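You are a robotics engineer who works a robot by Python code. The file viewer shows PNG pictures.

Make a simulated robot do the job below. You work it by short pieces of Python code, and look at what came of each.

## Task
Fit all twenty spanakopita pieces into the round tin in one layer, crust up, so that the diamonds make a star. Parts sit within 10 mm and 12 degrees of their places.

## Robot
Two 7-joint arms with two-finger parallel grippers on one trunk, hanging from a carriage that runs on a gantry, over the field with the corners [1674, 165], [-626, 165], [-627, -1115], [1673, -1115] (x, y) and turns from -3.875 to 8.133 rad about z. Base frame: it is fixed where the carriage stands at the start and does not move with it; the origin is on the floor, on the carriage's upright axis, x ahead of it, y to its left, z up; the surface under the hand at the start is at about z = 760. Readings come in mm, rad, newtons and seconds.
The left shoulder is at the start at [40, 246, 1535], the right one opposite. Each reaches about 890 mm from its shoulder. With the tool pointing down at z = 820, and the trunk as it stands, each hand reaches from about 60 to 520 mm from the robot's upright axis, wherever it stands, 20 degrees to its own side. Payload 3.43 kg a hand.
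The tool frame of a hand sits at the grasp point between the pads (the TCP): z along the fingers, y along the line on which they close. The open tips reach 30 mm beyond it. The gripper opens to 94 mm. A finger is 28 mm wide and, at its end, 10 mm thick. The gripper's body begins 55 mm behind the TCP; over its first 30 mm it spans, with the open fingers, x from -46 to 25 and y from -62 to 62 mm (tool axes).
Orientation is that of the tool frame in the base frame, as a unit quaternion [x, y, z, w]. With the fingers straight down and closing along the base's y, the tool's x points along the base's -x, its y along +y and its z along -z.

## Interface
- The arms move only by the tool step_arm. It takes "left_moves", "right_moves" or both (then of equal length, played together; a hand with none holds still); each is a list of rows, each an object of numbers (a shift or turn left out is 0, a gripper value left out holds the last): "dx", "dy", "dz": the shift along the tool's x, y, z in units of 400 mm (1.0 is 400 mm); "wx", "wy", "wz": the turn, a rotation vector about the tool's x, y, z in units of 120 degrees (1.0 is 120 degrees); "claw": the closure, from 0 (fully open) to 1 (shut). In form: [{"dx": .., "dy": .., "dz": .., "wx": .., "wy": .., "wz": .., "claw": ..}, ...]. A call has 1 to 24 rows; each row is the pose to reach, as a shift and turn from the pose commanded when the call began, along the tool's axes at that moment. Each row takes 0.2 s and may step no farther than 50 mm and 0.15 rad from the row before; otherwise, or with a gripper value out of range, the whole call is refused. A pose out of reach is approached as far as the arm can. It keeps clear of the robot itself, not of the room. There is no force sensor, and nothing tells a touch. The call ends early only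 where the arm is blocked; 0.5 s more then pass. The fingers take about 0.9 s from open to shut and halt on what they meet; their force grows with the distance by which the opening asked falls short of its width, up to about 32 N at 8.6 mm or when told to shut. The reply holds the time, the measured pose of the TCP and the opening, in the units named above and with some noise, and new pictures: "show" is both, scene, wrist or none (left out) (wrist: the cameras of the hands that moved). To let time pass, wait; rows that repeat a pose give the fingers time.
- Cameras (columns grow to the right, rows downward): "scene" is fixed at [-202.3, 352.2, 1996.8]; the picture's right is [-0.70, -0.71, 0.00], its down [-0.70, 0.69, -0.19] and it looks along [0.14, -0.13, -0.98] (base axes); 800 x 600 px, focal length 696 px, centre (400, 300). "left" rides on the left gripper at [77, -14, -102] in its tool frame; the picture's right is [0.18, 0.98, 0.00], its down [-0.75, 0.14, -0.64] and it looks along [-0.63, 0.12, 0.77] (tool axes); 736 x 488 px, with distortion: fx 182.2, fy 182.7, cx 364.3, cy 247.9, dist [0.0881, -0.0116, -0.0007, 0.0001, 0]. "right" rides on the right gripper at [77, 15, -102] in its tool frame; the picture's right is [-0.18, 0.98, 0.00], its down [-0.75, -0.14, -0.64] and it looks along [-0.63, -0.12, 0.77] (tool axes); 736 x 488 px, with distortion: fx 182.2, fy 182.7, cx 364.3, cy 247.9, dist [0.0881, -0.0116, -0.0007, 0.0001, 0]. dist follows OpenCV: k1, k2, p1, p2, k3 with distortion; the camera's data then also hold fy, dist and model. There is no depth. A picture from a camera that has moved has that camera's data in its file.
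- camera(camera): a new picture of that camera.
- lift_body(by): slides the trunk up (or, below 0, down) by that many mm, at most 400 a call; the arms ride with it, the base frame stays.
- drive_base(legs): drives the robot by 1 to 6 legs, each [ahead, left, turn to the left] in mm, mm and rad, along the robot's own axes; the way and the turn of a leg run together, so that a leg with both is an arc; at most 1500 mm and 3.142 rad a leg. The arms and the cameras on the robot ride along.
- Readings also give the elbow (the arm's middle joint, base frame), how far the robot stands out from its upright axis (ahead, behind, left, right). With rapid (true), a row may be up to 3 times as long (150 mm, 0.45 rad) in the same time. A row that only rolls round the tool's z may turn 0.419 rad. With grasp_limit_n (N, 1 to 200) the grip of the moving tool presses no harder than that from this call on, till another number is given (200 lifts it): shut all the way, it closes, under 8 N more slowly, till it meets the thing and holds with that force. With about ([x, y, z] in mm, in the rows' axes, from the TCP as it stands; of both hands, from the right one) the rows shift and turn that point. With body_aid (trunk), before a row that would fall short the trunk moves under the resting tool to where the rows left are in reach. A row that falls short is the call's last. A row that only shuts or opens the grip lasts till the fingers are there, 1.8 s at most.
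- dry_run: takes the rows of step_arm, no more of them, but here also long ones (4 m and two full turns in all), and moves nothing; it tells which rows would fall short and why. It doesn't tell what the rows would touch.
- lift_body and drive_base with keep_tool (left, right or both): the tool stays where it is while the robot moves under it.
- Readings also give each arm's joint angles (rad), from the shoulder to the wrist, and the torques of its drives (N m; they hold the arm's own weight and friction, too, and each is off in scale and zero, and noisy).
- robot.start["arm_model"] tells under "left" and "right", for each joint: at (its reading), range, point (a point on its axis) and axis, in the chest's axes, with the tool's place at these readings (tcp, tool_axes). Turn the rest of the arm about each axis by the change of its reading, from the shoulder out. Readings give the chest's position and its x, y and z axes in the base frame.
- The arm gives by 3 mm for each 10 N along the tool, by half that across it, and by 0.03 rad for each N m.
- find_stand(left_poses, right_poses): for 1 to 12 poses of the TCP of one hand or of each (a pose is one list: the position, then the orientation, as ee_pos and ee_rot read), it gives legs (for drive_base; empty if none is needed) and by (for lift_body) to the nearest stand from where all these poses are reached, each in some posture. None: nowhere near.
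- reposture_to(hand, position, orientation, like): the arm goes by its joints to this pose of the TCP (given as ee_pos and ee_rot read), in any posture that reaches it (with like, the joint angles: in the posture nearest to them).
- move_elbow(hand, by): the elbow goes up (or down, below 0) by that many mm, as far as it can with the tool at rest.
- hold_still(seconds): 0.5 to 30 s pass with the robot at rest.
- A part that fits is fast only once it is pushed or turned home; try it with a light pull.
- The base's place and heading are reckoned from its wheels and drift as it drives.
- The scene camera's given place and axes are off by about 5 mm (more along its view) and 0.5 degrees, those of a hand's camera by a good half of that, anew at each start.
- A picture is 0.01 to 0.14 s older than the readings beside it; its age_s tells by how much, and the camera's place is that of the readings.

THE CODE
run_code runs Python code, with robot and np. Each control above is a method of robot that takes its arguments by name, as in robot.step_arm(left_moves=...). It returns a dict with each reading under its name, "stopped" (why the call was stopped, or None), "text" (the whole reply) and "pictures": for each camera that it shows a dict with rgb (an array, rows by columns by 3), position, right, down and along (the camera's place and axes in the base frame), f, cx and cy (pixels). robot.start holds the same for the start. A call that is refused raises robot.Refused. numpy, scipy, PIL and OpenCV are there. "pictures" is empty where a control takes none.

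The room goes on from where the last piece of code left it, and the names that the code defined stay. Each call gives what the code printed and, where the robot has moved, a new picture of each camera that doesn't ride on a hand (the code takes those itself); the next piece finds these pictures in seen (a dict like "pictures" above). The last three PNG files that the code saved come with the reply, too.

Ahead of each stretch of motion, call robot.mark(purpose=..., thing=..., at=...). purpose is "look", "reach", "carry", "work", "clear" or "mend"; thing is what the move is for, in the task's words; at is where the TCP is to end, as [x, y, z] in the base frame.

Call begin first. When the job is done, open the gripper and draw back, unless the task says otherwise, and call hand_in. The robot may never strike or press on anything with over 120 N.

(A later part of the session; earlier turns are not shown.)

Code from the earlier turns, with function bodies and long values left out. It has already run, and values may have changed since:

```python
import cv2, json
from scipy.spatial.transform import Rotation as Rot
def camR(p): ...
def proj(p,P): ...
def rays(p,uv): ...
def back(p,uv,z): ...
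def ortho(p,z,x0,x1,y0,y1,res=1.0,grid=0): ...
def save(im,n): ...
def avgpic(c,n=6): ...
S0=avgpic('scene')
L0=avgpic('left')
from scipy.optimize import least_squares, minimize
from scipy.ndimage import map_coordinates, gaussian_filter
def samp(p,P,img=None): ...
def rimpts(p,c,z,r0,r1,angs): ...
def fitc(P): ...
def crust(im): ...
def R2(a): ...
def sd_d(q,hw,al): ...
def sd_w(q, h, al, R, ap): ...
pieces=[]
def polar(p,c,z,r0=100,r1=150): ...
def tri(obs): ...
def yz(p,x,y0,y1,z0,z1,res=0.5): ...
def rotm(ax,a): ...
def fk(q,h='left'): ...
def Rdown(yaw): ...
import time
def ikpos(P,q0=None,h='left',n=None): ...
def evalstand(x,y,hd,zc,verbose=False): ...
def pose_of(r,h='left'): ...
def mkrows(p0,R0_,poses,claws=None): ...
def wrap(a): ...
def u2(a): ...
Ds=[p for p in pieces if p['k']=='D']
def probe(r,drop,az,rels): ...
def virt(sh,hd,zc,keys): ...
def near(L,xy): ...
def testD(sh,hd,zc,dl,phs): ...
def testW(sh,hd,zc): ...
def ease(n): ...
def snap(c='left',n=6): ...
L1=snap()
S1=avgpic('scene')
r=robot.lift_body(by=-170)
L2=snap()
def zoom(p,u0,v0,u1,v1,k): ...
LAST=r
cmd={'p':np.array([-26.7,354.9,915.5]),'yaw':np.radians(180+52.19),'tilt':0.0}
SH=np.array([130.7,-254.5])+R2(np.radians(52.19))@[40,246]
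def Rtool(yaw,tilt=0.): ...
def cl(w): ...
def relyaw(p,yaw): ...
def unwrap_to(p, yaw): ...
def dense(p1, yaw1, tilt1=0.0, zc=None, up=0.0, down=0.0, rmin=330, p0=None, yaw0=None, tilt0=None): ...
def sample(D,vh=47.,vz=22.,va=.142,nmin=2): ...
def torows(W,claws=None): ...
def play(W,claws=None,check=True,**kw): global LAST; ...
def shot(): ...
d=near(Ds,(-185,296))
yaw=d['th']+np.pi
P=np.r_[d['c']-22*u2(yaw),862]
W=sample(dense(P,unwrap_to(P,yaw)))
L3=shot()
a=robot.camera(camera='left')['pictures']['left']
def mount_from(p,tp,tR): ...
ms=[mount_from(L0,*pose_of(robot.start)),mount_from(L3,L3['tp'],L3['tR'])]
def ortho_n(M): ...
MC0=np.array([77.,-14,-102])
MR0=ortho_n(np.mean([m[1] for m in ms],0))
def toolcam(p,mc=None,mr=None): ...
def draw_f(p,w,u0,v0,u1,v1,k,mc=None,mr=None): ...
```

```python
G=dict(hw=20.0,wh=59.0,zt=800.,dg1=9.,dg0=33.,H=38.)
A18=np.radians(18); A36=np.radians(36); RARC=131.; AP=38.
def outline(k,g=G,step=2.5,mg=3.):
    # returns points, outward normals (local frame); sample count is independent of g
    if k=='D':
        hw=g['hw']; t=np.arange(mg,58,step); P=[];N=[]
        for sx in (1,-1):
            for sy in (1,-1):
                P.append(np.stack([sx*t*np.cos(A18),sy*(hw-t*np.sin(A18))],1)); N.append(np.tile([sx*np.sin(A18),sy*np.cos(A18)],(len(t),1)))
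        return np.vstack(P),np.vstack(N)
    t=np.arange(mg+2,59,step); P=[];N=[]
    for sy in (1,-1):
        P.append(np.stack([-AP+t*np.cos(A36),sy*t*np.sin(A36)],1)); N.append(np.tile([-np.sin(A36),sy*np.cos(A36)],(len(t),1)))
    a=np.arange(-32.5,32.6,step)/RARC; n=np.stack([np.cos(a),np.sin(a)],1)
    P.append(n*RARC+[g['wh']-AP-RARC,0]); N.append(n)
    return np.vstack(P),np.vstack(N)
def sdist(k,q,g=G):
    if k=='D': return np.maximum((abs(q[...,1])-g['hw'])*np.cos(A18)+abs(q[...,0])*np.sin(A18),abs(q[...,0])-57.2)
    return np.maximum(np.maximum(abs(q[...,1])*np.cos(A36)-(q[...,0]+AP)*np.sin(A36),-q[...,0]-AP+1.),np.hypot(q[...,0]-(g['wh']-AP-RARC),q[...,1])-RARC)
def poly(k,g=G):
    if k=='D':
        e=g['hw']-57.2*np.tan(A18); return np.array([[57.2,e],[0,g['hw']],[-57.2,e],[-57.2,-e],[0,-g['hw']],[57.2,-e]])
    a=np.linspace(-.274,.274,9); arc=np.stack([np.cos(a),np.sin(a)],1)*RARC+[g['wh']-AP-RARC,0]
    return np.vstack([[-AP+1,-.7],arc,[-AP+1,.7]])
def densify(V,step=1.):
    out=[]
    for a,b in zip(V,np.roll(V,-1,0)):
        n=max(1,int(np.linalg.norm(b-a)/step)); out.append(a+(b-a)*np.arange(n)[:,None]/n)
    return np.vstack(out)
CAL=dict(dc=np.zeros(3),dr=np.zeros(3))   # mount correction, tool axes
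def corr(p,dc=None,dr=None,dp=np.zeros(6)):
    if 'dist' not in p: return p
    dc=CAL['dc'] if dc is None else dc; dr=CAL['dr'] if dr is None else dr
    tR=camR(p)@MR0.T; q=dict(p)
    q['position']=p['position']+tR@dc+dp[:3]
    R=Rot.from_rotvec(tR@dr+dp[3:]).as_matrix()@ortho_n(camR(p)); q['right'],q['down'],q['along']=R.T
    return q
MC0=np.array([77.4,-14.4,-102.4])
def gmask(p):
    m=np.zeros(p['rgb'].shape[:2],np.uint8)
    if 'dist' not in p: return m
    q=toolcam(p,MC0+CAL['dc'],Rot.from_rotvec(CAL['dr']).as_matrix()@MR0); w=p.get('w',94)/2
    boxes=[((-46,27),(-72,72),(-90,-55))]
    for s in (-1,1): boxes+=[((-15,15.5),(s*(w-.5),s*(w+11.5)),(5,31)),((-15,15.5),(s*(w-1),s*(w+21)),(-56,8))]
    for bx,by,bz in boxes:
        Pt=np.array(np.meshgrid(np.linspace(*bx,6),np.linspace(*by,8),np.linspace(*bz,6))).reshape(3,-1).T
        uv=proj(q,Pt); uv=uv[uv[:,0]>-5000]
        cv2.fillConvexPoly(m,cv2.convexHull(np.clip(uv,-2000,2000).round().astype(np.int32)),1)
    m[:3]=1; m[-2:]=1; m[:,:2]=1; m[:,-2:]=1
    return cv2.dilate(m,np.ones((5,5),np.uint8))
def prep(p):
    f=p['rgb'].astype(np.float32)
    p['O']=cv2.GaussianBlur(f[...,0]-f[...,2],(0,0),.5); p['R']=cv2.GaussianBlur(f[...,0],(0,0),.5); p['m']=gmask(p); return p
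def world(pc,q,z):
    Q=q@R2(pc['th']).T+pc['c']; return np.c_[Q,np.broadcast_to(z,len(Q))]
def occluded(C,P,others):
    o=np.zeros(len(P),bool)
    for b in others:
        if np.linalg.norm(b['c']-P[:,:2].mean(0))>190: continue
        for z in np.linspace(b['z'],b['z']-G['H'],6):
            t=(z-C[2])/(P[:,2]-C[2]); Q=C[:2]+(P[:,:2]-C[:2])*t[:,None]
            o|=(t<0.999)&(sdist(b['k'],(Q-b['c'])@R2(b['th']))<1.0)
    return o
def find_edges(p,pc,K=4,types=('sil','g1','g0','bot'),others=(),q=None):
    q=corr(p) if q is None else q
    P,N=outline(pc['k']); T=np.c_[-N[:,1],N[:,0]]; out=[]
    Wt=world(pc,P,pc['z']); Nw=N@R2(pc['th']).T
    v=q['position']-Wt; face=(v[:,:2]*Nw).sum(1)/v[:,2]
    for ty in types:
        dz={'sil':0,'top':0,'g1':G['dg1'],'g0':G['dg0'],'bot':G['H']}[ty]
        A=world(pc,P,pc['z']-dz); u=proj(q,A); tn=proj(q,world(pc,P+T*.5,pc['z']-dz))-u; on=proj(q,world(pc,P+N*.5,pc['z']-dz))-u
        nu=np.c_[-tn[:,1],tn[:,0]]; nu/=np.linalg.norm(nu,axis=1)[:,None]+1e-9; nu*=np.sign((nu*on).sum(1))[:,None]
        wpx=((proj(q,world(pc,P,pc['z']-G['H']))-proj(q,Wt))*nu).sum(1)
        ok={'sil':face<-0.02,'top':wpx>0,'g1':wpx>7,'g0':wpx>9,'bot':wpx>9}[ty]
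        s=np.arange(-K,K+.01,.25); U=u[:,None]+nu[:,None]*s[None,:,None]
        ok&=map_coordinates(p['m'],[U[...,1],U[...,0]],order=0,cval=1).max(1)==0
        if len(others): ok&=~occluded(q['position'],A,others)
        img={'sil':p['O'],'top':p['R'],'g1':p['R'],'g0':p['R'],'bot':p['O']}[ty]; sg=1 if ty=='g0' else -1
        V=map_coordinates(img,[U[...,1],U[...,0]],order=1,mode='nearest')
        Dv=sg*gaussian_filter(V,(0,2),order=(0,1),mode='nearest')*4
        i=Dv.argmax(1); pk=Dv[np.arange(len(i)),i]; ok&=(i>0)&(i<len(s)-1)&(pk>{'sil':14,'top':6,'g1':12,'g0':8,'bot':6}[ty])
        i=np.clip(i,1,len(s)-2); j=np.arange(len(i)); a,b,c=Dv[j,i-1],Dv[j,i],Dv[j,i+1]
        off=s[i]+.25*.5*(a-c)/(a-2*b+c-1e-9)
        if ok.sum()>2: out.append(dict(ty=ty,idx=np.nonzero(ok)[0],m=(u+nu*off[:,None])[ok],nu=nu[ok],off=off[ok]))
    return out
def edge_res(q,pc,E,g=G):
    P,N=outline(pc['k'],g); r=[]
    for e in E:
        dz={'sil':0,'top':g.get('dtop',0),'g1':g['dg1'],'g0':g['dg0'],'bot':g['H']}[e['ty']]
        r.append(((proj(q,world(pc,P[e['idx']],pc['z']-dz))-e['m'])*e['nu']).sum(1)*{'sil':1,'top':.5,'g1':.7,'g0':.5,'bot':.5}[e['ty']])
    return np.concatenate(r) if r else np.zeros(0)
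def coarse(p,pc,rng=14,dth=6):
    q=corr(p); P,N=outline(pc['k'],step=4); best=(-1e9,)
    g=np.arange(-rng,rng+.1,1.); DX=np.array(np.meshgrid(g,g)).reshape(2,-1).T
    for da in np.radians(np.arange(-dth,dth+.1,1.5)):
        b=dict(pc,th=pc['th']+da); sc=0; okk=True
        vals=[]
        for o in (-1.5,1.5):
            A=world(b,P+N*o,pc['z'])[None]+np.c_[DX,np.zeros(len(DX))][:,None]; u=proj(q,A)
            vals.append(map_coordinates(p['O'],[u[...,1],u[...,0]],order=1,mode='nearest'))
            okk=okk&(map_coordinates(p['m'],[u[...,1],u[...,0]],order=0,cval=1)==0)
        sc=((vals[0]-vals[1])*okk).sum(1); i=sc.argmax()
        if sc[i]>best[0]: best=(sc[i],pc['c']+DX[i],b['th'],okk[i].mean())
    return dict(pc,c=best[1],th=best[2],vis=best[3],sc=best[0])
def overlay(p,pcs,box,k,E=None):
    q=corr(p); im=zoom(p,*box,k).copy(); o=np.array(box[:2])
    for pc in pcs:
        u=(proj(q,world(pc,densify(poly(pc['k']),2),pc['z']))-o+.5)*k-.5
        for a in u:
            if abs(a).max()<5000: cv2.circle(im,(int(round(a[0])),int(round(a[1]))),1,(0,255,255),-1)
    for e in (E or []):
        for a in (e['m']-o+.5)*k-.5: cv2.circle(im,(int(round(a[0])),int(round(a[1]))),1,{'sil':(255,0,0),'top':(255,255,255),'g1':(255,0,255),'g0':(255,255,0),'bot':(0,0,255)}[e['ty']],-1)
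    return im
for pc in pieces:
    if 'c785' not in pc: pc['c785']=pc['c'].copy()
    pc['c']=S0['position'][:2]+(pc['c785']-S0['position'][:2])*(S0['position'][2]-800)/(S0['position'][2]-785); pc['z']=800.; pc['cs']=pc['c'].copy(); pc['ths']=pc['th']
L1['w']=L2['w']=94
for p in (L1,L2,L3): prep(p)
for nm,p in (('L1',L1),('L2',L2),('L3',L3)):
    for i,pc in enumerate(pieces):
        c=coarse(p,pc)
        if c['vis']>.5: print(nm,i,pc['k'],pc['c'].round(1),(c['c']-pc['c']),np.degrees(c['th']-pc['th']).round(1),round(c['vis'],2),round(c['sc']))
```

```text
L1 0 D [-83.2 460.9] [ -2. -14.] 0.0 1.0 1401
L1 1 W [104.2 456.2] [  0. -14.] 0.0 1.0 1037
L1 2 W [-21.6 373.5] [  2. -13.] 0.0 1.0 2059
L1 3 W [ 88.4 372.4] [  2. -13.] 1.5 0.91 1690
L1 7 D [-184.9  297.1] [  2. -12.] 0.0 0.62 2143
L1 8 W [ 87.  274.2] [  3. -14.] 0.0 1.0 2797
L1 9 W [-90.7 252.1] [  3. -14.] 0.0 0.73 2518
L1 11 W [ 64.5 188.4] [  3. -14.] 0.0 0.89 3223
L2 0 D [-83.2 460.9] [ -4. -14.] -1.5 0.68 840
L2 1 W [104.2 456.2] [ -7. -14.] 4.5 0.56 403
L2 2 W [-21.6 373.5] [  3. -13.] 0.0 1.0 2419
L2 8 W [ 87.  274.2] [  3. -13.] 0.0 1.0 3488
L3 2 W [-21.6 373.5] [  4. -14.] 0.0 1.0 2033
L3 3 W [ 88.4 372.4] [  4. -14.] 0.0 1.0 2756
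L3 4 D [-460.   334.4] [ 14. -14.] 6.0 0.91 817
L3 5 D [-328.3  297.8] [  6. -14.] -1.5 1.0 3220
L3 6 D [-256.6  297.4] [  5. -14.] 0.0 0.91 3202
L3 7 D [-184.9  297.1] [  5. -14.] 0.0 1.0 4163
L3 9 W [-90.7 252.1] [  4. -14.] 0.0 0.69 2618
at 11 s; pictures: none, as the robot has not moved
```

```python
for pc in pieces: pc['c']=pc['cs']+[3.5,-14]
for nm,p in (('L3',L3),('L2',L2),('L1',L1)):
    for i,pc in enumerate(pieces):
        if pc.get('done'): continue
        c=coarse(p,pc,6,3)
        if c['vis']>.6 and c['sc']>1300: pc['c']=c['c']; pc['th']=c['th']; pc['done']=1; print(nm,i,(pc['c']-pc['cs']).round(1))
SC=np.array([3.5,-14,0,0,0,0.])
def scorr(p,x=None):
    x=SC if x is None else x
    q=dict(p); Rr=Rot.from_rotvec(x[3:]).as_matrix(); piv=np.array([0,250,790.])
    q['position']=piv+Rr@(p['position']-piv)+x[:3]; q['right'],q['down'],q['along']=(Rr@ortho_n(camR(p))).T; return q
prep(S0)
OFFMAT=[0,1,10]
FING=[((250+(331+.5)/6-.5,175+(84+.5)/6-.5),(14,-1,30),94),((250+1073.5/6-.5,175+216.5/6-.5),(14,1,30),94),((250+999.5/6-.5,175+378.5/6-.5),(-14,1,30),94),((250+336.5/6-.5,175+272.5/6-.5),(-14,-1,30),94),
      ((270+420.5/7-.5,175+129.5/7-.5),(14,-1,30),58.1),((270+958.5/7-.5,175+227.5/7-.5),(14,1,30),58.1),((270+887.5/7-.5,175+420.5/7-.5),(-14,1,30),58.1)]
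def BA(pics,iters=(5,3,2.5),fixcam=False):
    global SC
    gk=['hw','wh','zt','dg1','dg0','H']; dps=np.zeros((len(pics),6)); ex=np.array([1.,0.,0.5])
    for K in iters:
        obs=[]
        for j,(p,ids) in enumerate(pics):
            q=corr(p,dp=dps[j]) if 'dist' in p else scorr(p)
            for i in ids:
                pc=pieces[i]
                E=find_edges(p,pc,K if 'dist' in p else min(K,3),types=('sil','g1','g0','bot') if 'dist' in p else ('sil',),others=[pieces[a] for a in ids if a!=i],q=q)
                if E: obs.append((j,i,E))
        def unpack(x):
            g=dict(G,**dict(zip(gk,x[:6]))); return g,x[6:9],x[9:12]/100,x[12:18]*[1,1,1,.01,.01,.01],x[18:21],x[21:81].reshape(20,3),x[81:].reshape(-1,6)*[1,1,1,.01,.01,.01]
        def f(x,split=False):
            g,dc,dr,sc,ex,pp,dp=unpack(x); r=[]
            qs=[corr(p,dc,dr,dp[j]) if 'dist' in p else scorr(p,sc) for j,(p,_) in enumerate(pics)]
            for j,i,E in obs:
                pc=dict(k=pieces[i]['k'],c=pp[i,:2],th=pp[i,2]/50,z=g['zt']-(ex[0] if i in OFFMAT else 0))
                if 'dist' in pics[j][0]: r.append(edge_res(qs[j],pc,E,g)/.5)
                else: r.append((edge_res(qs[j],pc,E,g)+ex[1])/.8)
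            if split: return r
            tq=toolcam(L0,MC0+dc,Rot.from_rotvec(dr).as_matrix()@MR0)
            fr=np.concatenate([proj(tq,np.array([a,s*(w/2+ex[2]),z]))-uv for uv,(a,s,z),w in FING])/.6
            pri=np.r_[dc/2,dr/.004,(sc-[3,-14,0,0,0,0])/[10,10,8,.01,.01,.01],(dp/[.4,.4,.4,.001,.001,.001]).ravel(),(ex-[1,0,.5])/[2,1,1],
                      np.concatenate([np.r_[(pp[i,:2]-pieces[i]['c'])/30,(pp[i,2]/50-pieces[i]['th'])/.3] for i in range(20)])]
            r=np.concatenate(r); r=np.sign(r)*np.sqrt(np.log1p(r*r))
            return np.r_[r,fr,pri]
        x0=np.r_[[G[k] for k in gk],CAL['dc'],CAL['dr']*100,SC/[1,1,1,.01,.01,.01],ex,np.array([[*pc['c'],pc['th']*50] for pc in pieces]).ravel(),(dps/[1,1,1,.01,.01,.01]).ravel()]
        s=least_squares(f,x0,max_nfev=8)
        g,dc,dr,SC,ex,pp,dps=unpack(s.x); G.update(g); CAL.update(dc=dc.copy(),dr=dr.copy())
        for i,pc in enumerate(pieces): pc['c']=pp[i,:2].copy(); pc['th']=pp[i,2]/50; pc['z']=G['zt']-(ex[0] if i in OFFMAT else 0)
        rr=f(s.x,True)
        print(K,{k:round(float(v),2) for k,v in G.items()},'dc',dc.round(2),'dr',(dr*1e3).round(1),'SC',(SC*[1,1,1,1e3,1e3,1e3]).round(1),'ex',ex.round(2),'med px',np.median(abs(np.concatenate(rr))).round(2)*.5,len(np.concatenate(rr)))
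    print((dps*[1,1,1,1e3,1e3,1e3]).round(1))
    sd=np.sqrt(np.diag(np.linalg.inv(s.jac.T@s.jac))); print('sd',sd[:12].round(2))
    return obs
t0=time.time()
obs=BA([(L1,[0,1,2,3,6,7,8,9,11]),(L2,[0,1,2,3,7,8,9,11]),(L3,[2,3,5,6,7,9]),(S0,range(20))])
print(time.time()-t0)
save(overlay(L3,[pieces[i] for i in (2,3,5,6,7,9)],(150,0,580,300),3.5,[e for j,i,E in obs if j==2 for e in E]),'a.png')
```

```text
L3 2 [  2.5 -16. ]
L3 3 [  2.5 -15. ]
L3 5 [  5.5 -16. ]
L3 6 [  5.5 -17. ]
L3 7 [  4.5 -16. ]
L3 9 [  3.5 -15. ]
L2 0 [  1.5 -20. ]
L2 8 [  2.5 -13. ]
L1 11 [  3.5 -14. ]
5 {'hw': 19.96, 'wh': 58.55, 'zt': 798.01, 'dg1': 7.13, 'dg0': 22.97, 'H': 29.55} dc [-1.95 -0.88  0.18] dr [-0.  -3.8 -3.5] SC [  5.1 -10.8   9.9  -4.3  -2.6   5.6] ex [9.58 0.16 1.34] med px 0.055 2034
3 {'hw': 20.04, 'wh': 58.64, 'zt': 798.0, 'dg1': 6.86, 'dg0': 22.33, 'H': 27.48} dc [-1.87 -0.99  0.23] dr [-0.5 -4.4 -3.9] SC [  5.2 -10.9   8.2  -6.7  -8.2   7.5] ex [10.82  0.08  1.34] med px 0.05 2358
2.5 {'hw': 20.06, 'wh': 58.63, 'zt': 797.95, 'dg1': 6.86, 'dg0': 22.35, 'H': 27.43} dc [-1.83 -1.    0.25] dr [-0.5 -4.7 -3.9] SC [  5.2 -10.8   8.3  -6.1  -7.6   7.5] ex [10.9   0.08  1.34] med px 0.05 2352
[[ 0.3 -0.1 -0.3 -0.5 -1.   0.1]
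 [ 0.1 -0.3  0.3  0.2  0.2  0.3]
 [-0.3  0.4 -0.   0.2  0.7 -0.1]
 [ 0.   0.   0.   0.   0.   0. ]]
sd [0.08 0.2  1.31 0.18 0.21 0.22 0.6  0.33 1.03 0.11 0.15 0.23]
52.68356442451477
at 11 s; pictures: a.png
```

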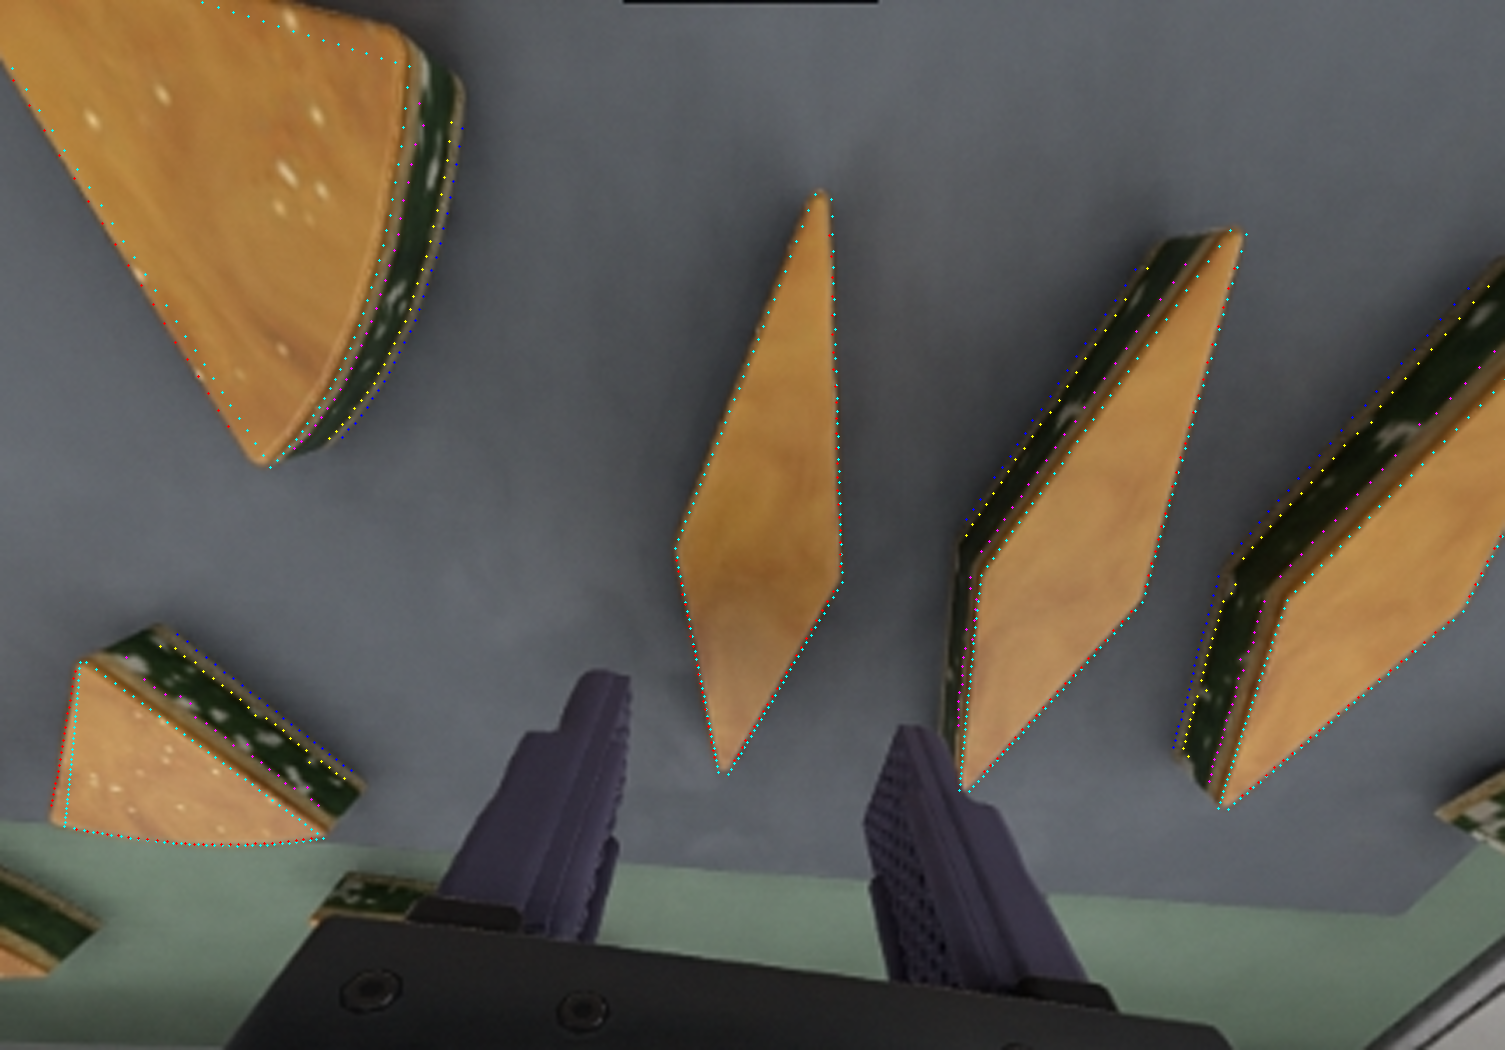

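```python
def poly(k,g=G):
    if k=='D':
        e=g['hw']-56.7*np.tan(A18); return np.array([[56.7,e],[0,g['hw']],[-56.7,e],[-56.7,-e],[0,-g['hw']],[56.7,-e]])
    a=np.linspace(-.294,.294,9); arc=np.stack([np.cos(a),np.sin(a)],1)*RARC+[g['wh']-AP-RARC,0]
    return np.vstack([[-AP+1,-.7],arc,[-AP+1,.7]])
def toolpose(p):
    tR=ortho_n(camR(p))@MR0.T; return p['position']-tR@MC0,tR
def yaw_of(R): return np.arctan2(R[1,0],R[0,0])
def fit(p,pc,Ks=(4,2.5,2),zsd=0.5,others=(),types=('sil','g1','g0','bot')):
    pc=dict(pc); q=corr(p); z0=pc['z']; c0=pc['c'].copy(); t0=pc['th']
    for K in Ks:
        E=find_edges(p,pc,K,types,others,q)
        def f(x):
            r=edge_res(q,dict(pc,c=x[:2],th=x[2]/50,z=x[3]),E)/.4
            return np.r_[np.sign(r)*np.sqrt(np.log1p(r*r))*.6,(x[3]-z0)/zsd,(x[:2]-c0)/5,(x[2]/50-t0)/.08]
        s=least_squares(f,[*pc['c'],pc['th']*50,pc['z']]); x=s.x
        pc.update(c=x[:2].copy(),th=x[2]/50,z=x[3])
    r=edge_res(q,pc,E); pc['E']=E; pc['n']=len(r); pc['med']=np.median(abs(r)) if len(r) else 9; pc['sd']=np.sqrt(np.diag(np.linalg.inv(s.jac.T@s.jac)))
    return pc
def desc(pc): return f"{pc['k']} c {pc['c'].round(1)} th {np.degrees(pc['th'])%360:.1f} z {pc['z']:.1f} n {pc.get('n')} med {pc.get('med',0):.2f} sd {np.round(pc.get('sd',0),2)}"
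def to_cmd(p,goal,gyaw):
    tp,tR=toolpose(p); return cmd['p']+(np.asarray(goal)-tp), cmd['yaw']+wrap(gyaw-yaw_of(tR))
def approach(P,yaw,tilt=None,frac=.35,vz=20):
    # sideways correction is done in the first part of the descent
    tilt=cmd['tilt'] if tilt is None else tilt
    S=np.linspace(0,1,100); h=np.sin(np.pi/2*np.clip(S/frac,0,1))[:,None]
    a=np.r_[cmd['p'],cmd['yaw'],cmd['tilt']]; b=np.r_[P,yaw,tilt]
    D=a+(b-a)*h; D[:,2]=a[2]+(b-a)[2]*S
    return sample(D,vz=vz,nmin=3)
pc=fit(L3,pieces[7],zsd=5); print(desc(pc))
tp,tR=toolpose(L3); print(tp,L3['tp'])
yaw=yaw_of(tR)+wrap(2*(pc['th']-yaw_of(tR)))/2
goal=np.r_[pc['c']-22*u2(yaw),798-16+30]
P,y=to_cmd(L3,goal,yaw); W=approach(P,y); print(W.round(2))
robot.mark(purpose='reach',thing='spanakopita diamond',at=goal.round(1).tolist())
play(np.vstack([W,W[-1]]),[None]*len(W)+[cl(29)],grasp_limit_n=10)
L4=prep(shot()); pc2=fit(L4,coarse(L4,pc,8,4),zsd=5); print(desc(pc2)); print(toolpose(L4)[0],goal)
save(overlay(L4,[pc2],(230,0,530,300),4,pc2['E']),'a.png')
```

```text
D c [-179.4  284.2] th 84.6 z 797.9 n 66 med 0.07 sd [0.13 0.7  0.23 1.14]
[-182.27952896  317.54278866  859.0027717 ] [-183.1  317.8  858.9]
[[-179.27  310.92  854.61    4.62    0.  ]
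 [-177.53  306.91  836.5     4.62    0.  ]
 [-177.53  306.91  821.07    4.62    0.  ]
 [-177.53  306.91  815.      4.62    0.  ]]
t 13.9 rows 5 p [-177.4  306.   814.6] err [ 0.1 -0.9 -0.4] rot [-2. -4. -1.] w 34.5 q [0.017, 0.03, 0.969, 1.56, 0.209, -1.595, -0.611] chest 1365.3
D c [-179.9  284.3] th 84.3 z 799.4 n 40 med 0.08 sd [0.29 1.17 0.26 1.23]
[-178.30110927  306.86943258  814.20161002] [-177.33414182  306.11352907  812.        ]
at 14 s; pictures: scene, a.png
```

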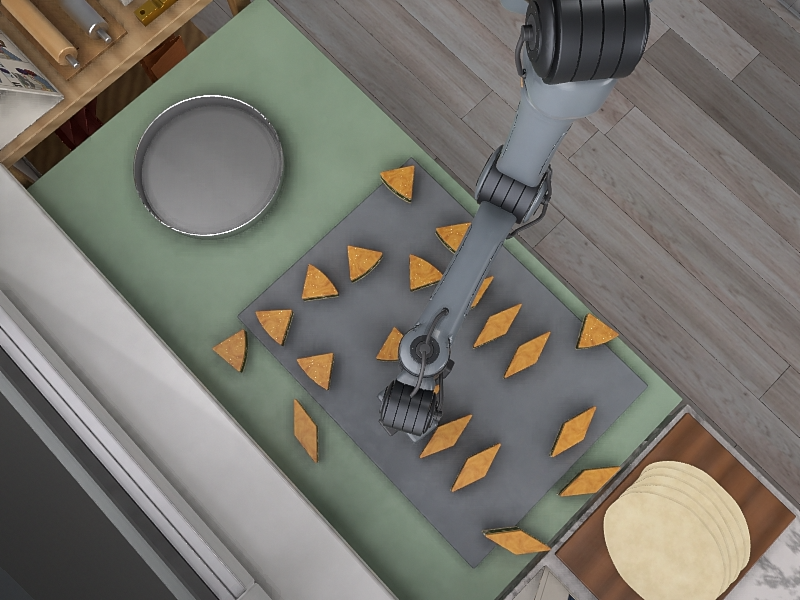

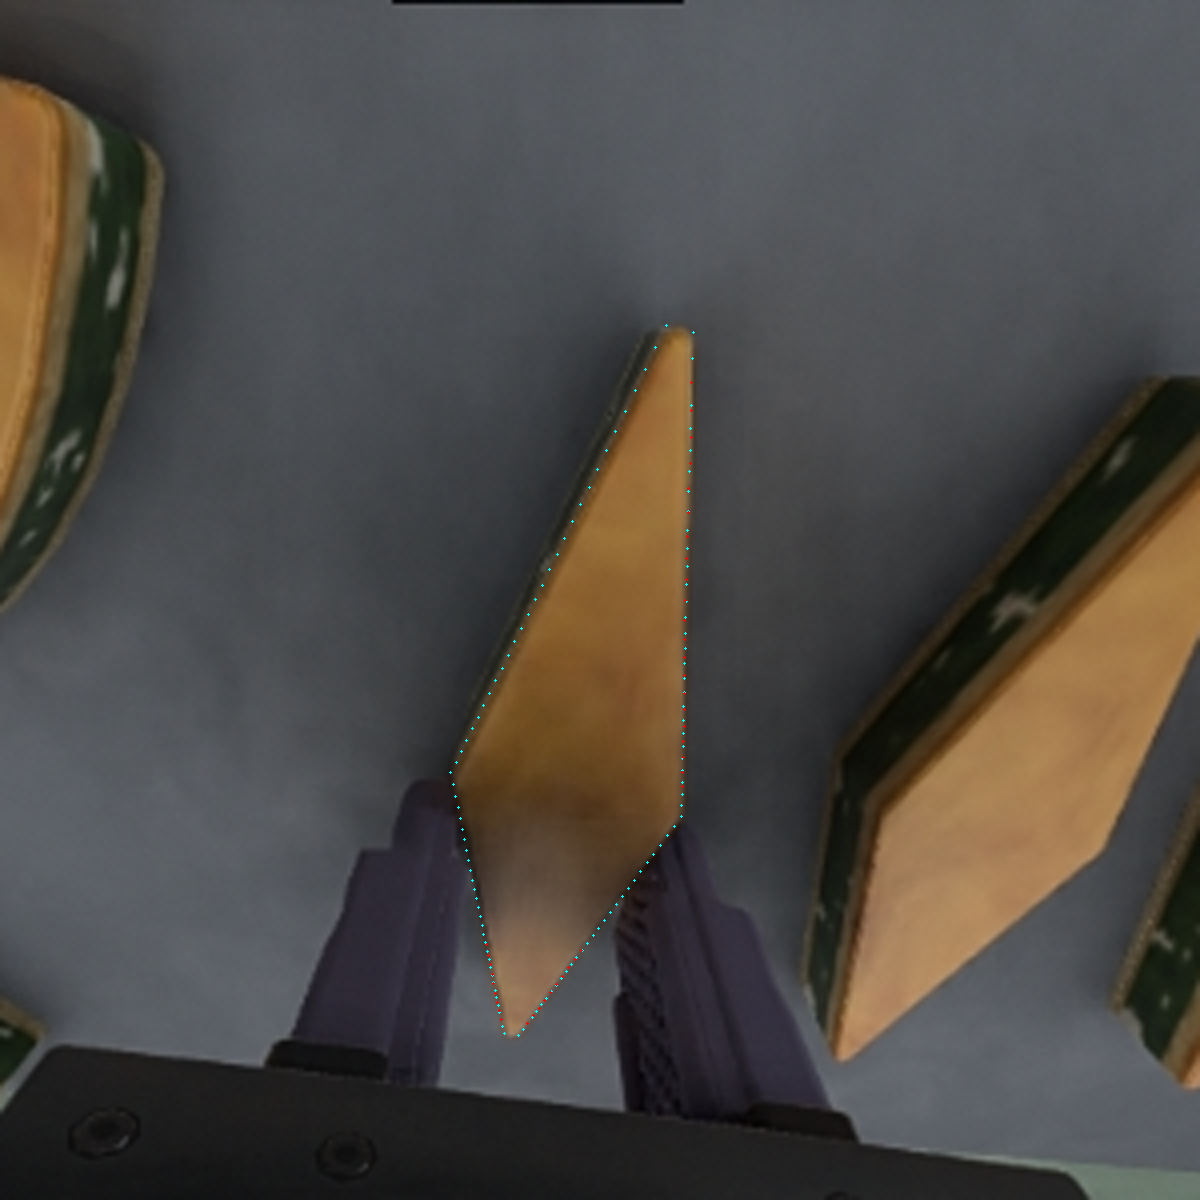

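```python
TIN=dict(c=np.array([401.,243]),z=792.,r=137.)
def rim_edges(p,tin,K=3,q=None,others=()):
    q=corr(p) if q is None else q
    a=np.radians(np.arange(0,360,1.5)); n=np.stack([np.cos(a),np.sin(a)],1)
    P=lambda r,da=0: np.c_[tin['c']+r*np.stack([np.cos(a+da),np.sin(a+da)],1),np.full(len(a),tin['z'])]
    u=proj(q,P(tin['r'])); tn=proj(q,P(tin['r'],.003))-u; on=proj(q,P(tin['r']+.5))-u
    nu=np.c_[-tn[:,1],tn[:,0]]; nu/=np.linalg.norm(nu,axis=1)[:,None]+1e-9; nu*=np.sign((nu*on).sum(1))[:,None]
    s=np.arange(-K,K+.01,.25); U=u[:,None]+nu[:,None]*s[None,:,None]
    ok=map_coordinates(p['m'],[U[...,1],U[...,0]],order=0,cval=1).max(1)==0
    if len(others): ok&=~occluded(q['position'],P(tin['r']),others)
    f=p['rgb'].astype(np.float32); gr=(f[...,1]-(f[...,0]+f[...,2])/2)/(f.mean(2)+10)
    V=map_coordinates(gr,[U[...,1],U[...,0]],order=1,mode='nearest')
    Dv=gaussian_filter(V,(0,3),order=(0,1),mode='nearest')*4
    i=Dv.argmax(1); j=np.arange(len(i)); ok&=(i>0)&(i<len(s)-1)&(Dv[j,i]>.02)
    i=np.clip(i,1,len(s)-2); A,B,C=Dv[j,i-1],Dv[j,i],Dv[j,i+1]; off=s[i]+.125*(A-C)/(A-2*B+C-1e-9)
    return dict(a=a[ok],m=(u+nu*off[:,None])[ok],nu=nu[ok],q=q)
def fit_tin(pics,tin,Ks=(8,4,3),zsd=5,rsd=3,others=()):
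    tin=dict(tin); z0,r0=tin['z'],tin['r']
    for K in Ks:
        Es=[rim_edges(p,tin,K,q,others) for p,q in pics]
        def f(x):
            r=np.concatenate([((proj(e['q'],np.c_[x[0]+x[3]*np.cos(e['a']),x[1]+x[3]*np.sin(e['a']),np.full(len(e['a']),x[2])])-e['m'])*e['nu']).sum(1) for e in Es])/.5
            return np.r_[np.sign(r)*np.sqrt(np.log1p(r*r))*.6,(x[2]-z0)/zsd,(x[3]-r0)/rsd]
        s=least_squares(f,[*tin['c'],tin['z'],tin['r']]); x=s.x; tin.update(c=x[:2].copy(),z=x[2],r=x[3])
    tin['sd']=np.sqrt(np.diag(np.linalg.inv(s.jac.T@s.jac))).round(2); tin['n']=[len(e['a']) for e in Es]; tin['med']=np.median(abs(s.fun))/.6*.5
    return tin,Es
prep(S1); L0['w']=94; prep(L0)
for nm,pp in (('L1',[(L1,None)]),('L1L2',[(L1,None),(L2,None)]),('S',[(S1,scorr(S1))]),('all',[(L1,None),(L2,None),(S1,scorr(S1))]),('L0',[(L0,None)])):
    t,_=fit_tin(pp,TIN,zsd=.5,rsd=1); print(nm,t)
    if nm=='all': tall=t
TIN=tall
def held_from(p,pc):
    tp,tR=toolpose(p); y=yaw_of(tR)
    return dict(k=pc['k'],v=tR.T@(np.r_[pc['c'],pc['z']]-tp),dth=wrap(2*(pc['th']-y))/2 if pc['k']=='D' else wrap(pc['th']-y))
def held_to(p,h):
    tp,tR=toolpose(p); X=tp+tR@h['v']; return dict(k=h['k'],c=X[:2],z=X[2],th=yaw_of(tR)+h['dth'])
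HELD=held_from(L4,fit(L4,dict(pc2,z=798.),zsd=.7)); print(HELD)
RC=67.5
def slotD(ph): return dict(k='D',c=TIN['c']+RC*u2(ph),th=ph+np.pi,z=790.)
def tcp_for(target,h,tilt=0.):
    yaw=target['th']-h['dth']; return np.r_[target['c'],target['z']]-Rtool(yaw,tilt)@h['v'],yaw
P,y=tcp_for(slotD(np.radians(126)),HELD); P[2]+=38
W=sample(dense(P,unwrap_to(P,y),up=36,zc=856)); print(np.c_[W[:,:3],np.degrees(W[:,3])].round(1))
```

```text
L1 {'c': array([404.85115446, 253.66761688]), 'z': np.float64(792.2112395338902), 'r': np.float64(139.39564274914034), 'sd': array([0.62, 0.26, 0.49, 0.27]), 'n': [193], 'med': np.float64(0.20682723582777698)}
L1L2 {'c': array([404.26432074, 253.61216636]), 'z': np.float64(792.9188863735183), 'r': np.float64(139.01119616051338), 'sd': array([0.56, 0.25, 0.39, 0.21]), 'n': [193, 39], 'med': np.float64(0.2564708745925059)}
S {'c': array([404.63211338, 252.52357629]), 'z': np.float64(792.0597012285873), 'r': np.float64(139.07905427329086), 'sd': array([0.3 , 0.17, 0.5 , 0.13]), 'n': [240], 'med': np.float64(0.1719854385631098)}
all {'c': array([404.35748339, 252.94889947]), 'z': np.float64(792.7764334814023), 'r': np.float64(138.93483087193633), 'sd': array([0.25, 0.14, 0.25, 0.1 ]), 'n': [195, 39, 240], 'med': np.float64(0.21777942104892034)}
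L0 {'c': array([402.69052384, 250.78328923]), 'z': np.float64(792.2010788638659), 'r': np.float64(139.27835249383438), 'sd': array([0.28, 0.33, 0.49, 0.22]), 'n': [156], 'med': np.float64(0.2143354875207626)}
{'k': 'D', 'v': array([21.56403513, -0.07493328, 15.94400094]), 'dth': np.float64(-0.013691285132252595)}
[[-177.5  306.9  823.   264.8]
 [-177.5  306.9  840.9  264.8]
 [-153.5  307.7  854.8  266.7]
 [-106.8  309.3  856.   270.4]
 [ -60.   310.9  856.   274.1]
 [ -13.1  312.5  856.   277.8]
 [  33.8  314.   856.   281.5]
 [  80.6  315.6  856.   285.3]
 [ 127.5  317.2  856.   289. ]
 [ 174.3  318.8  856.   292.7]
 [ 221.2  320.4  856.   296.4]
 [ 268.1  322.   856.   300.1]
 [ 314.9  323.5  855.5  303.9]
 [ 342.3  324.5  848.   306. ]
 [ 351.7  324.8  843.9  306.8]]
at 14 s; pictures: none, as the robot has not moved
```

```python
robot.mark(purpose='carry',thing='spanakopita diamond',at=(P-[0,0,38]).round(1).tolist())
play(W)
L5=prep(shot())
hp=fit(L5,held_to(L5,HELD),zsd=3); print(desc(hp),held_from(L5,hp))
t,Es=fit_tin([(L5,None)],TIN,zsd=3,rsd=.5); print(t)
im=overlay(L5,[hp],(0,0,736,330),2,hp['E']+[dict(Es[0],ty='sil')])
q=corr(L5); a=np.radians(np.arange(0,360,2))
for z,rr,col in [(762,135,(255,255,0))]:
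    for u in (proj(q,np.c_[t['c'][0]+rr*np.cos(a),t['c'][1]+rr*np.sin(a),np.full(len(a),z)])+.5)*2-.5:
        if abs(u).max()<4000: cv2.circle(im,(int(u[0]),int(u[1])),1,col,-1)
save(im,'a.png')
save(np.vstack([polar(corr(L5),t['c'],762),polar(corr(L5),t['c'],t['z'])]),'pol.png')
```

```text
t 17.3 rows 15 p [352.3 324.7 843. ] err [ 0.6 -0.1 -0.9] rot [ 2.  4. -2.] w 34.5 q [0.581, -0.15, -0.091, 0.874, 0.646, -1.443, 0.819] chest 1365.4
D c [365.6 308.7] th 306.1 z 827.5 n 38 med 0.06 sd [0.97 0.68 0.25 1.2 ] {'k': 'D', 'v': array([21.46956283, -0.18301336, 15.74812979]), 'dth': np.float64(-0.012739281847346628)}
{'c': array([403.62067838, 252.75098062]), 'z': np.float64(793.3689011287604), 'r': np.float64(138.95279430194213), 'sd': array([0.23, 0.22, 0.55, 0.49]), 'n': [92], 'med': np.float64(0.13428071106727674)}
at 17 s; pictures: scene, a.png, pol.png
```

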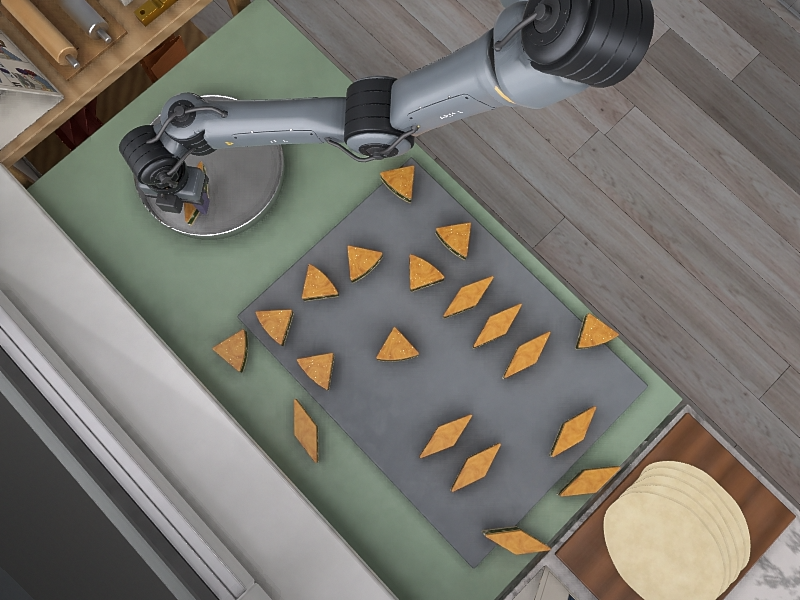

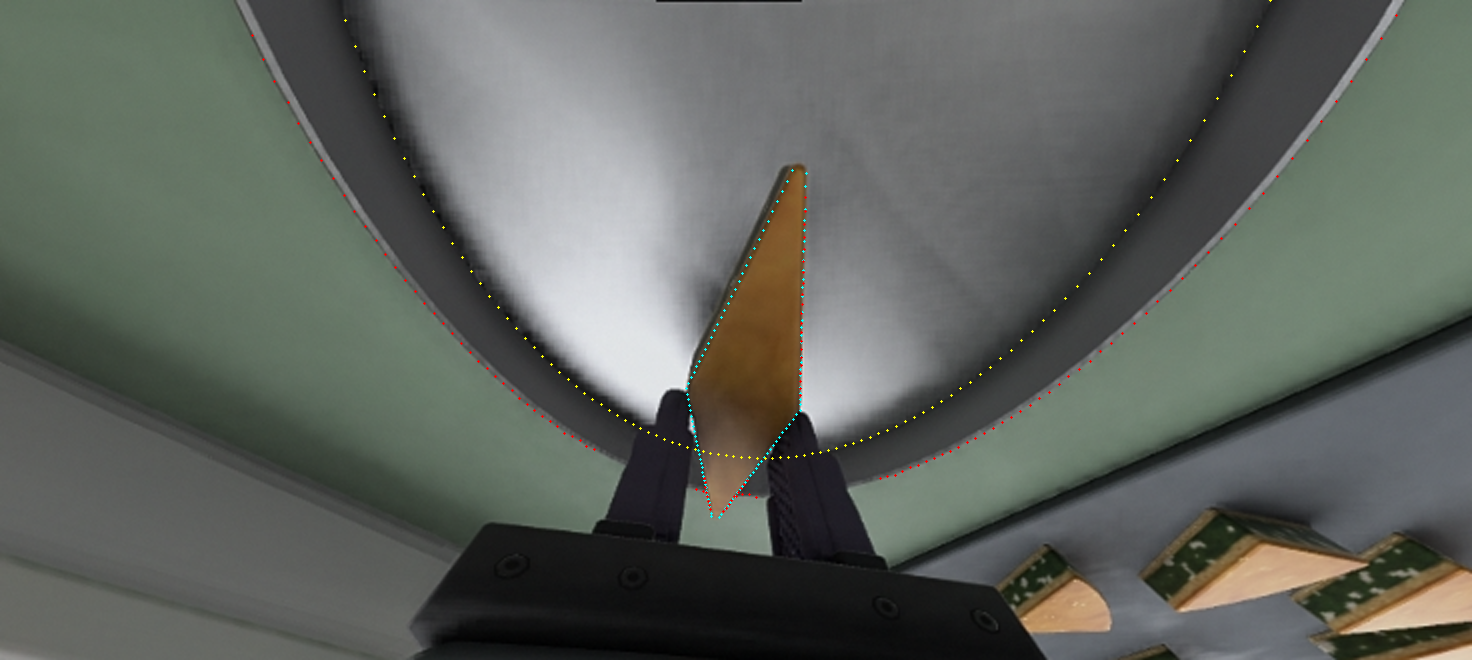

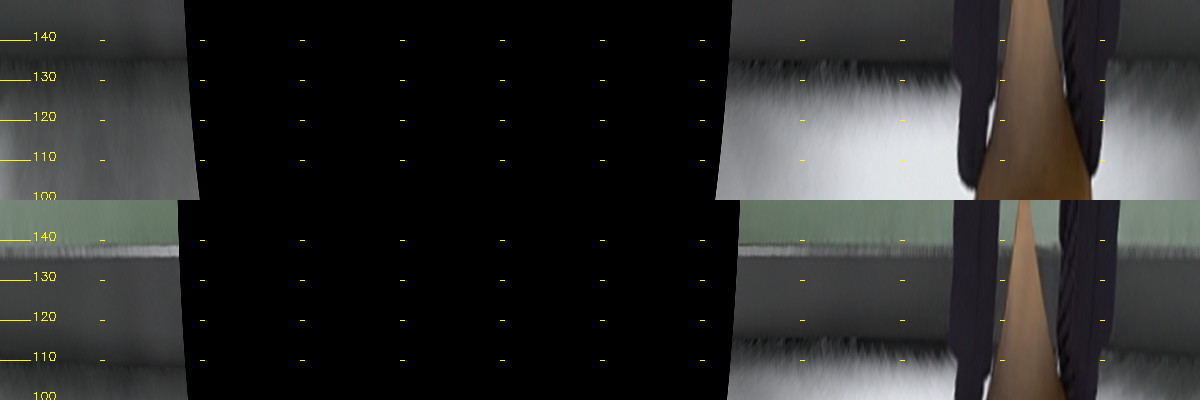

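```python
TIN.update(c=np.array([404.0,252.8]),z=793.2,r=139.)
hp=fit(L5,held_to(L5,HELD),zsd=.3); HELD=held_from(L5,hp)
tg=slotD(np.radians(126)); tg['z']=790.5
goal,gy=tcp_for(tg,HELD)
P,y=to_cmd(L5,goal,gy); P[2]=goal[2]
W=approach(P,y,vz=16); print(W.round(2))
play(np.vstack([W,W[-1]]),[None]*len(W)+[cl(40)])
L6=prep(shot()); pc=fit(L6,tg,zsd=5); print(desc(pc)); print(desc(fit(L6,tg,zsd=.3))); print(tg)
save(overlay(L6,[pc],(230,0,530,300),4,pc['E']),'a.png')
```

```text
[[350.93 323.84 837.58   5.35   0.  ]
 [350.57 323.42 823.24   5.35   0.  ]
 [350.57 323.42 811.18   5.35   0.  ]
 [350.57 323.42 806.43   5.35   0.  ]]
t 19.0 rows 5 p [351.5 323.1 806.2] err [ 0.9 -0.3 -0.2] rot [ 1.  2. -2.] w 40.4 q [0.613, -0.173, -0.002, 0.721, 0.56, -1.3, 0.857] chest 1365.3
D c [363.5 306.6] th 305.8 z 789.6 n 44 med 0.10 sd [0.94 0.66 0.25 1.14]
D c [364.1 306.1] th 306.0 z 790.5 n 44 med 0.12 sd [0.39 0.32 0.15 0.29]
{'k': 'D', 'c': array([364.32449547, 307.40864712]), 'th': np.float64(5.340707511102648), 'z': 790.5}
at 19 s; pictures: scene, a.png
```

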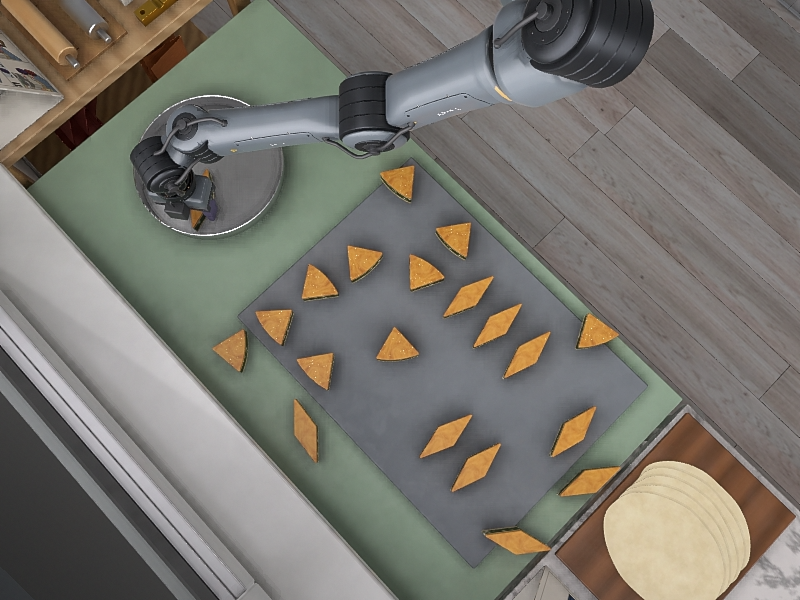

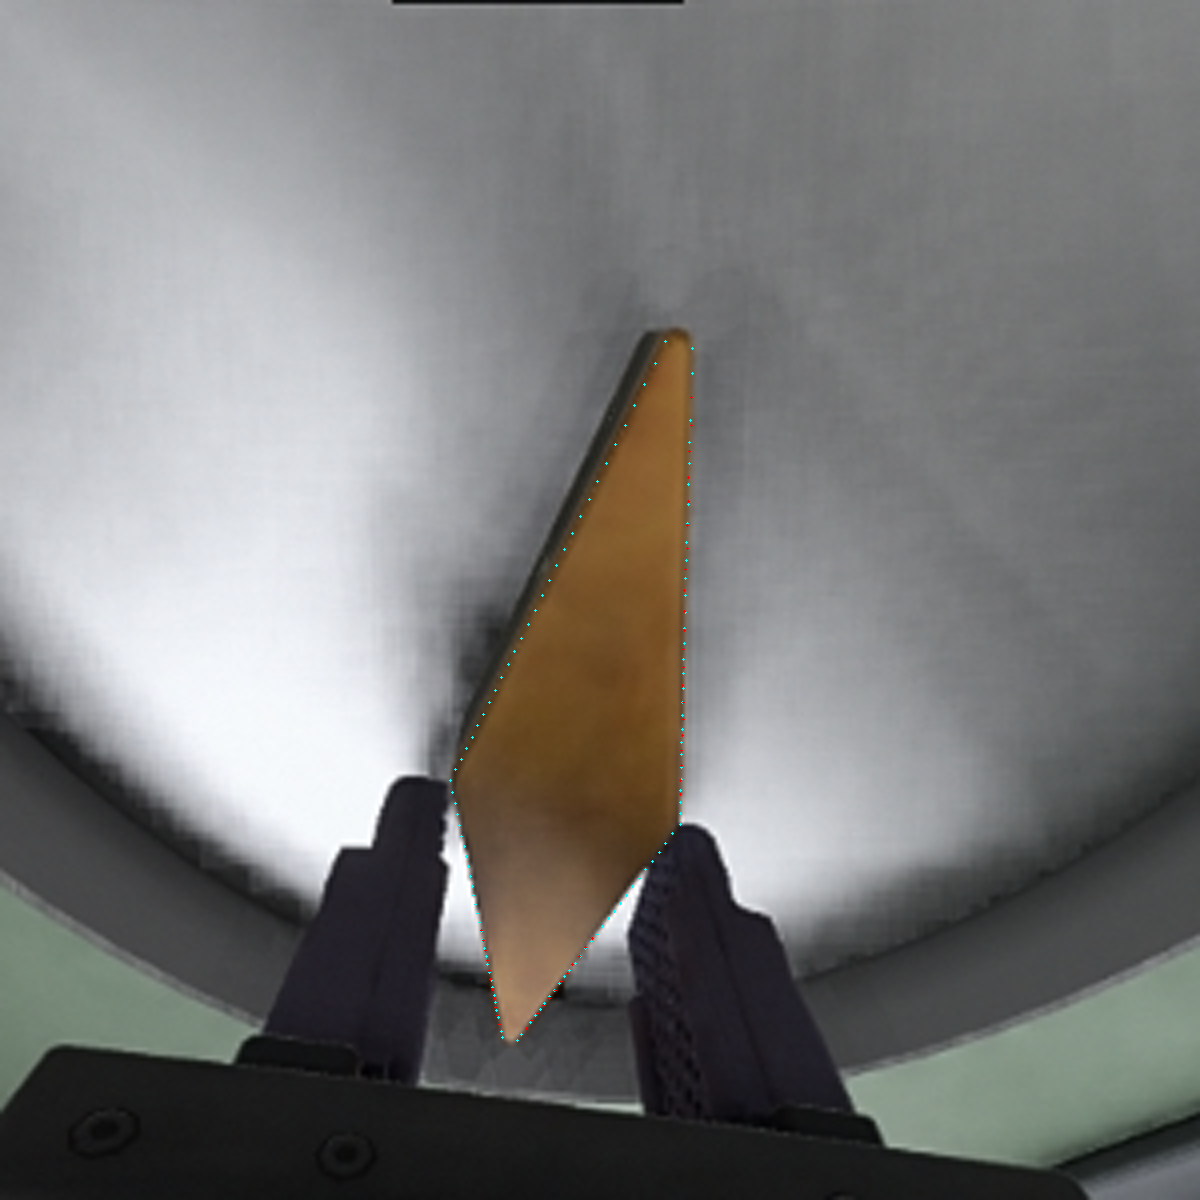

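```python
ZTIN=789.8
placed=[dict(fit(L6,dict(tg,z=ZTIN),zsd=.3),ph=126)]
pieces[7]['gone']=1
TINPICS=[(L5,0),(L6,1)]
def rest(i): return [p for j,p in enumerate(pieces) if j!=i and not p.get('gone')]
def grasp_pose(pc,yaw,depth,tilt=0.):
    if pc['k']=='D': c=pc['c']-22*u2(yaw)
    else: c=pc['c']+(1+G['wh'])/2*u2(pc['th'])-AP*u2(pc['th'])
    tip=np.r_[c,pc['z']-depth]; return tip-Rtool(yaw,tilt)@[0,0,30]
def best_yaw(pc,want):
    b=pc['th'] if pc['k']=='D' else pc['th']+np.pi/2
    return want+wrap(2*(b-want))/2
def reach(i,want,up=26,zc=862,hover=36,tilt=0.,wopen=None):
    pc=pieces[i]; yaw=best_yaw(pc,want); dep=15 if pc['k']=='D' else 8
    g=grasp_pose(pc,yaw,dep,tilt); P=g+[0,0,hover]
    W=sample(dense(P,unwrap_to(P,yaw),tilt,up=up,zc=zc))
    wopen=wopen or (54 if pc['k']=='D' else 76)
    k=int(np.argmax(W[:,2]>=cmd['p'][2]+up-1))+1
    robot.mark(purpose='clear',thing='spanakopita piece in the round tin',at=W[k-1,:3].round(1).tolist())
    robot.mark(purpose='reach',thing='spanakopita '+('diamond' if pc['k']=='D' else 'wedge'),at=g.round(1).tolist())
    play(W,[None]*k+[cl(wopen)]*(len(W)-k))
    p=prep(shot()); f=fit(p,coarse(p,pc,8,4.5),zsd=3,others=rest(i)); print('seen',desc(f),'shift',(f['c']-pc['c']).round(1))
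    return p,f
def grab(i,p,f,depth=15,wshut=29,tilt=None):
    global HELD
    pc=fit(p,dict(f,z=pieces[i]['z']),zsd=.7,others=rest(i)); tilt=cmd['tilt'] if tilt is None else tilt
    yaw=best_yaw(pc,cmd['yaw']); goal=grasp_pose(pc,yaw,depth,tilt)
    P,y=to_cmd(p,goal,yaw); P[2]=goal[2]; W=approach(P,y,tilt)
    play(np.vstack([W,W[-1]]),[None]*len(W)+[cl(wshut)])
    p2=prep(shot()); h=fit(p2,pc,zsd=.7); HELD=held_from(p2,h); pieces[i]['gone']=1
    print('held',HELD['v'].round(1),np.degrees(HELD['dth']).round(1),'n',h['n'],'med',round(h['med'],2))
    return p2,h
def carry(tg,up=36,zc=857,hover=38):
    goal,y=tcp_for(tg,HELD,cmd['tilt']); P=goal+[0,0,hover]
    W=sample(dense(P,unwrap_to(P,y),cmd['tilt'],up=up,zc=zc))
    robot.mark(purpose='carry',thing='spanakopita '+('diamond' if tg['k']=='D' else 'wedge'),at=goal.round(1).tolist())
    play(W)
    return prep(shot())
def slotD(ph,c=None): return dict(k='D',c=(TIN['c'] if c is None else c)+RC*u2(np.radians(ph)),th=np.radians(ph)+np.pi,z=ZTIN,ph=ph)
def polar_err(pc,c):
    a=np.radians(pc['ph']); d=pc['c']-c
    return np.round([d@u2(a),d@u2(a+np.pi/2),np.degrees(wrap(2*(pc['th']-a))/2)],1)
def survey(p,held=True):
    global HELD
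    oth=[]
    if held:
        hp=fit(p,held_to(p,HELD),zsd=.5); h2=held_from(p,hp); print('held',h2['v'].round(1),np.degrees(h2['dth']).round(1),'n',hp['n'],'med',round(hp['med'],2)); HELD=h2; oth=[hp]
    t,Es=fit_tin([(p,None)],TIN,Ks=(4,3),zsd=.5,rsd=.2,others=oth+placed); print('tin',t['c'].round(1),t['z'].round(1),t['sd'],t['n'])
    fs=[]
    for j,pc in enumerate(placed):
        f=fit(p,dict(pc,c=pc['c']+t['c']-TIN['c'],z=ZTIN+t['z']-TIN['z']),Ks=(3,2,2),zsd=.3,others=oth+placed[:j]+placed[j+1:]); fs.append(f)
        print(' ',pc['k'],pc['ph'],'map',polar_err(pc,TIN['c']),'now',polar_err(f,t['c']),'n',f['n'],'med',round(f['med'],2),f['sd'][:3].round(1))
    return t,fs,oth,Es
p,f=reach(6,np.radians(-90))
if f['n']>30 and f['med']<.3:
    p2,h=grab(6,p,f)
    if 31<LAST['left_width']<38:
        tg=slotD(162); pH=carry(tg); t,fs,oth,Es=survey(pH)
        save(overlay(pH,fs+oth,(100,0,640,300),3,[e for a in fs+oth for e in a['E']]),'a.png')
```

```text
t 22.8 rows 17 p [-250.5  305.6  848.6] err [-0.5 -0.9 -0.3] rot [-3. -6.  2.] w 53.4 q [0.04, 0.119, 1.121, 1.546, 0.19, -1.676, -0.742] chest 1365.3
seen D c [-253.1  286.2] th 84.6 z 798.7 n 66 med 0.06 sd [0.16 0.74 0.22 1.  ] shift [-1.   1.6]
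t 25.9 rows 4 p [-249.6  307.1  811.1] err [-0.3  0.1 -2.1] rot [-3. -3.  3.] w 34.2 q [0.056, 0.115, 1.134, 1.445, 0.178, -1.576, -0.75] chest 1365.3
held [23.  -0.4 12.9] -0.1 n 40 med 0.1
t 29.6 rows 16 p [318.1 280.2 841.6] err [ 0.2 -0.2  0.9] rot [ 2. -0.  3.] w 34.2 q [0.424, -0.133, -0.201, 1.103, 0.958, -1.525, 1.201] chest 1365.5
held [22.8 -0.6 13. ] -0.0 n 40 med 0.07
tin [402.9 252.5] 793.5 [0.29 0.1  0.22 0.18] [91]
  D 126 map [67.2  1.1 -0.1] now [67.  -0.8 -0. ] n 66 med 0.1 [0.2 0.2 0.1]
at 30 s; pictures: scene, a.png
```

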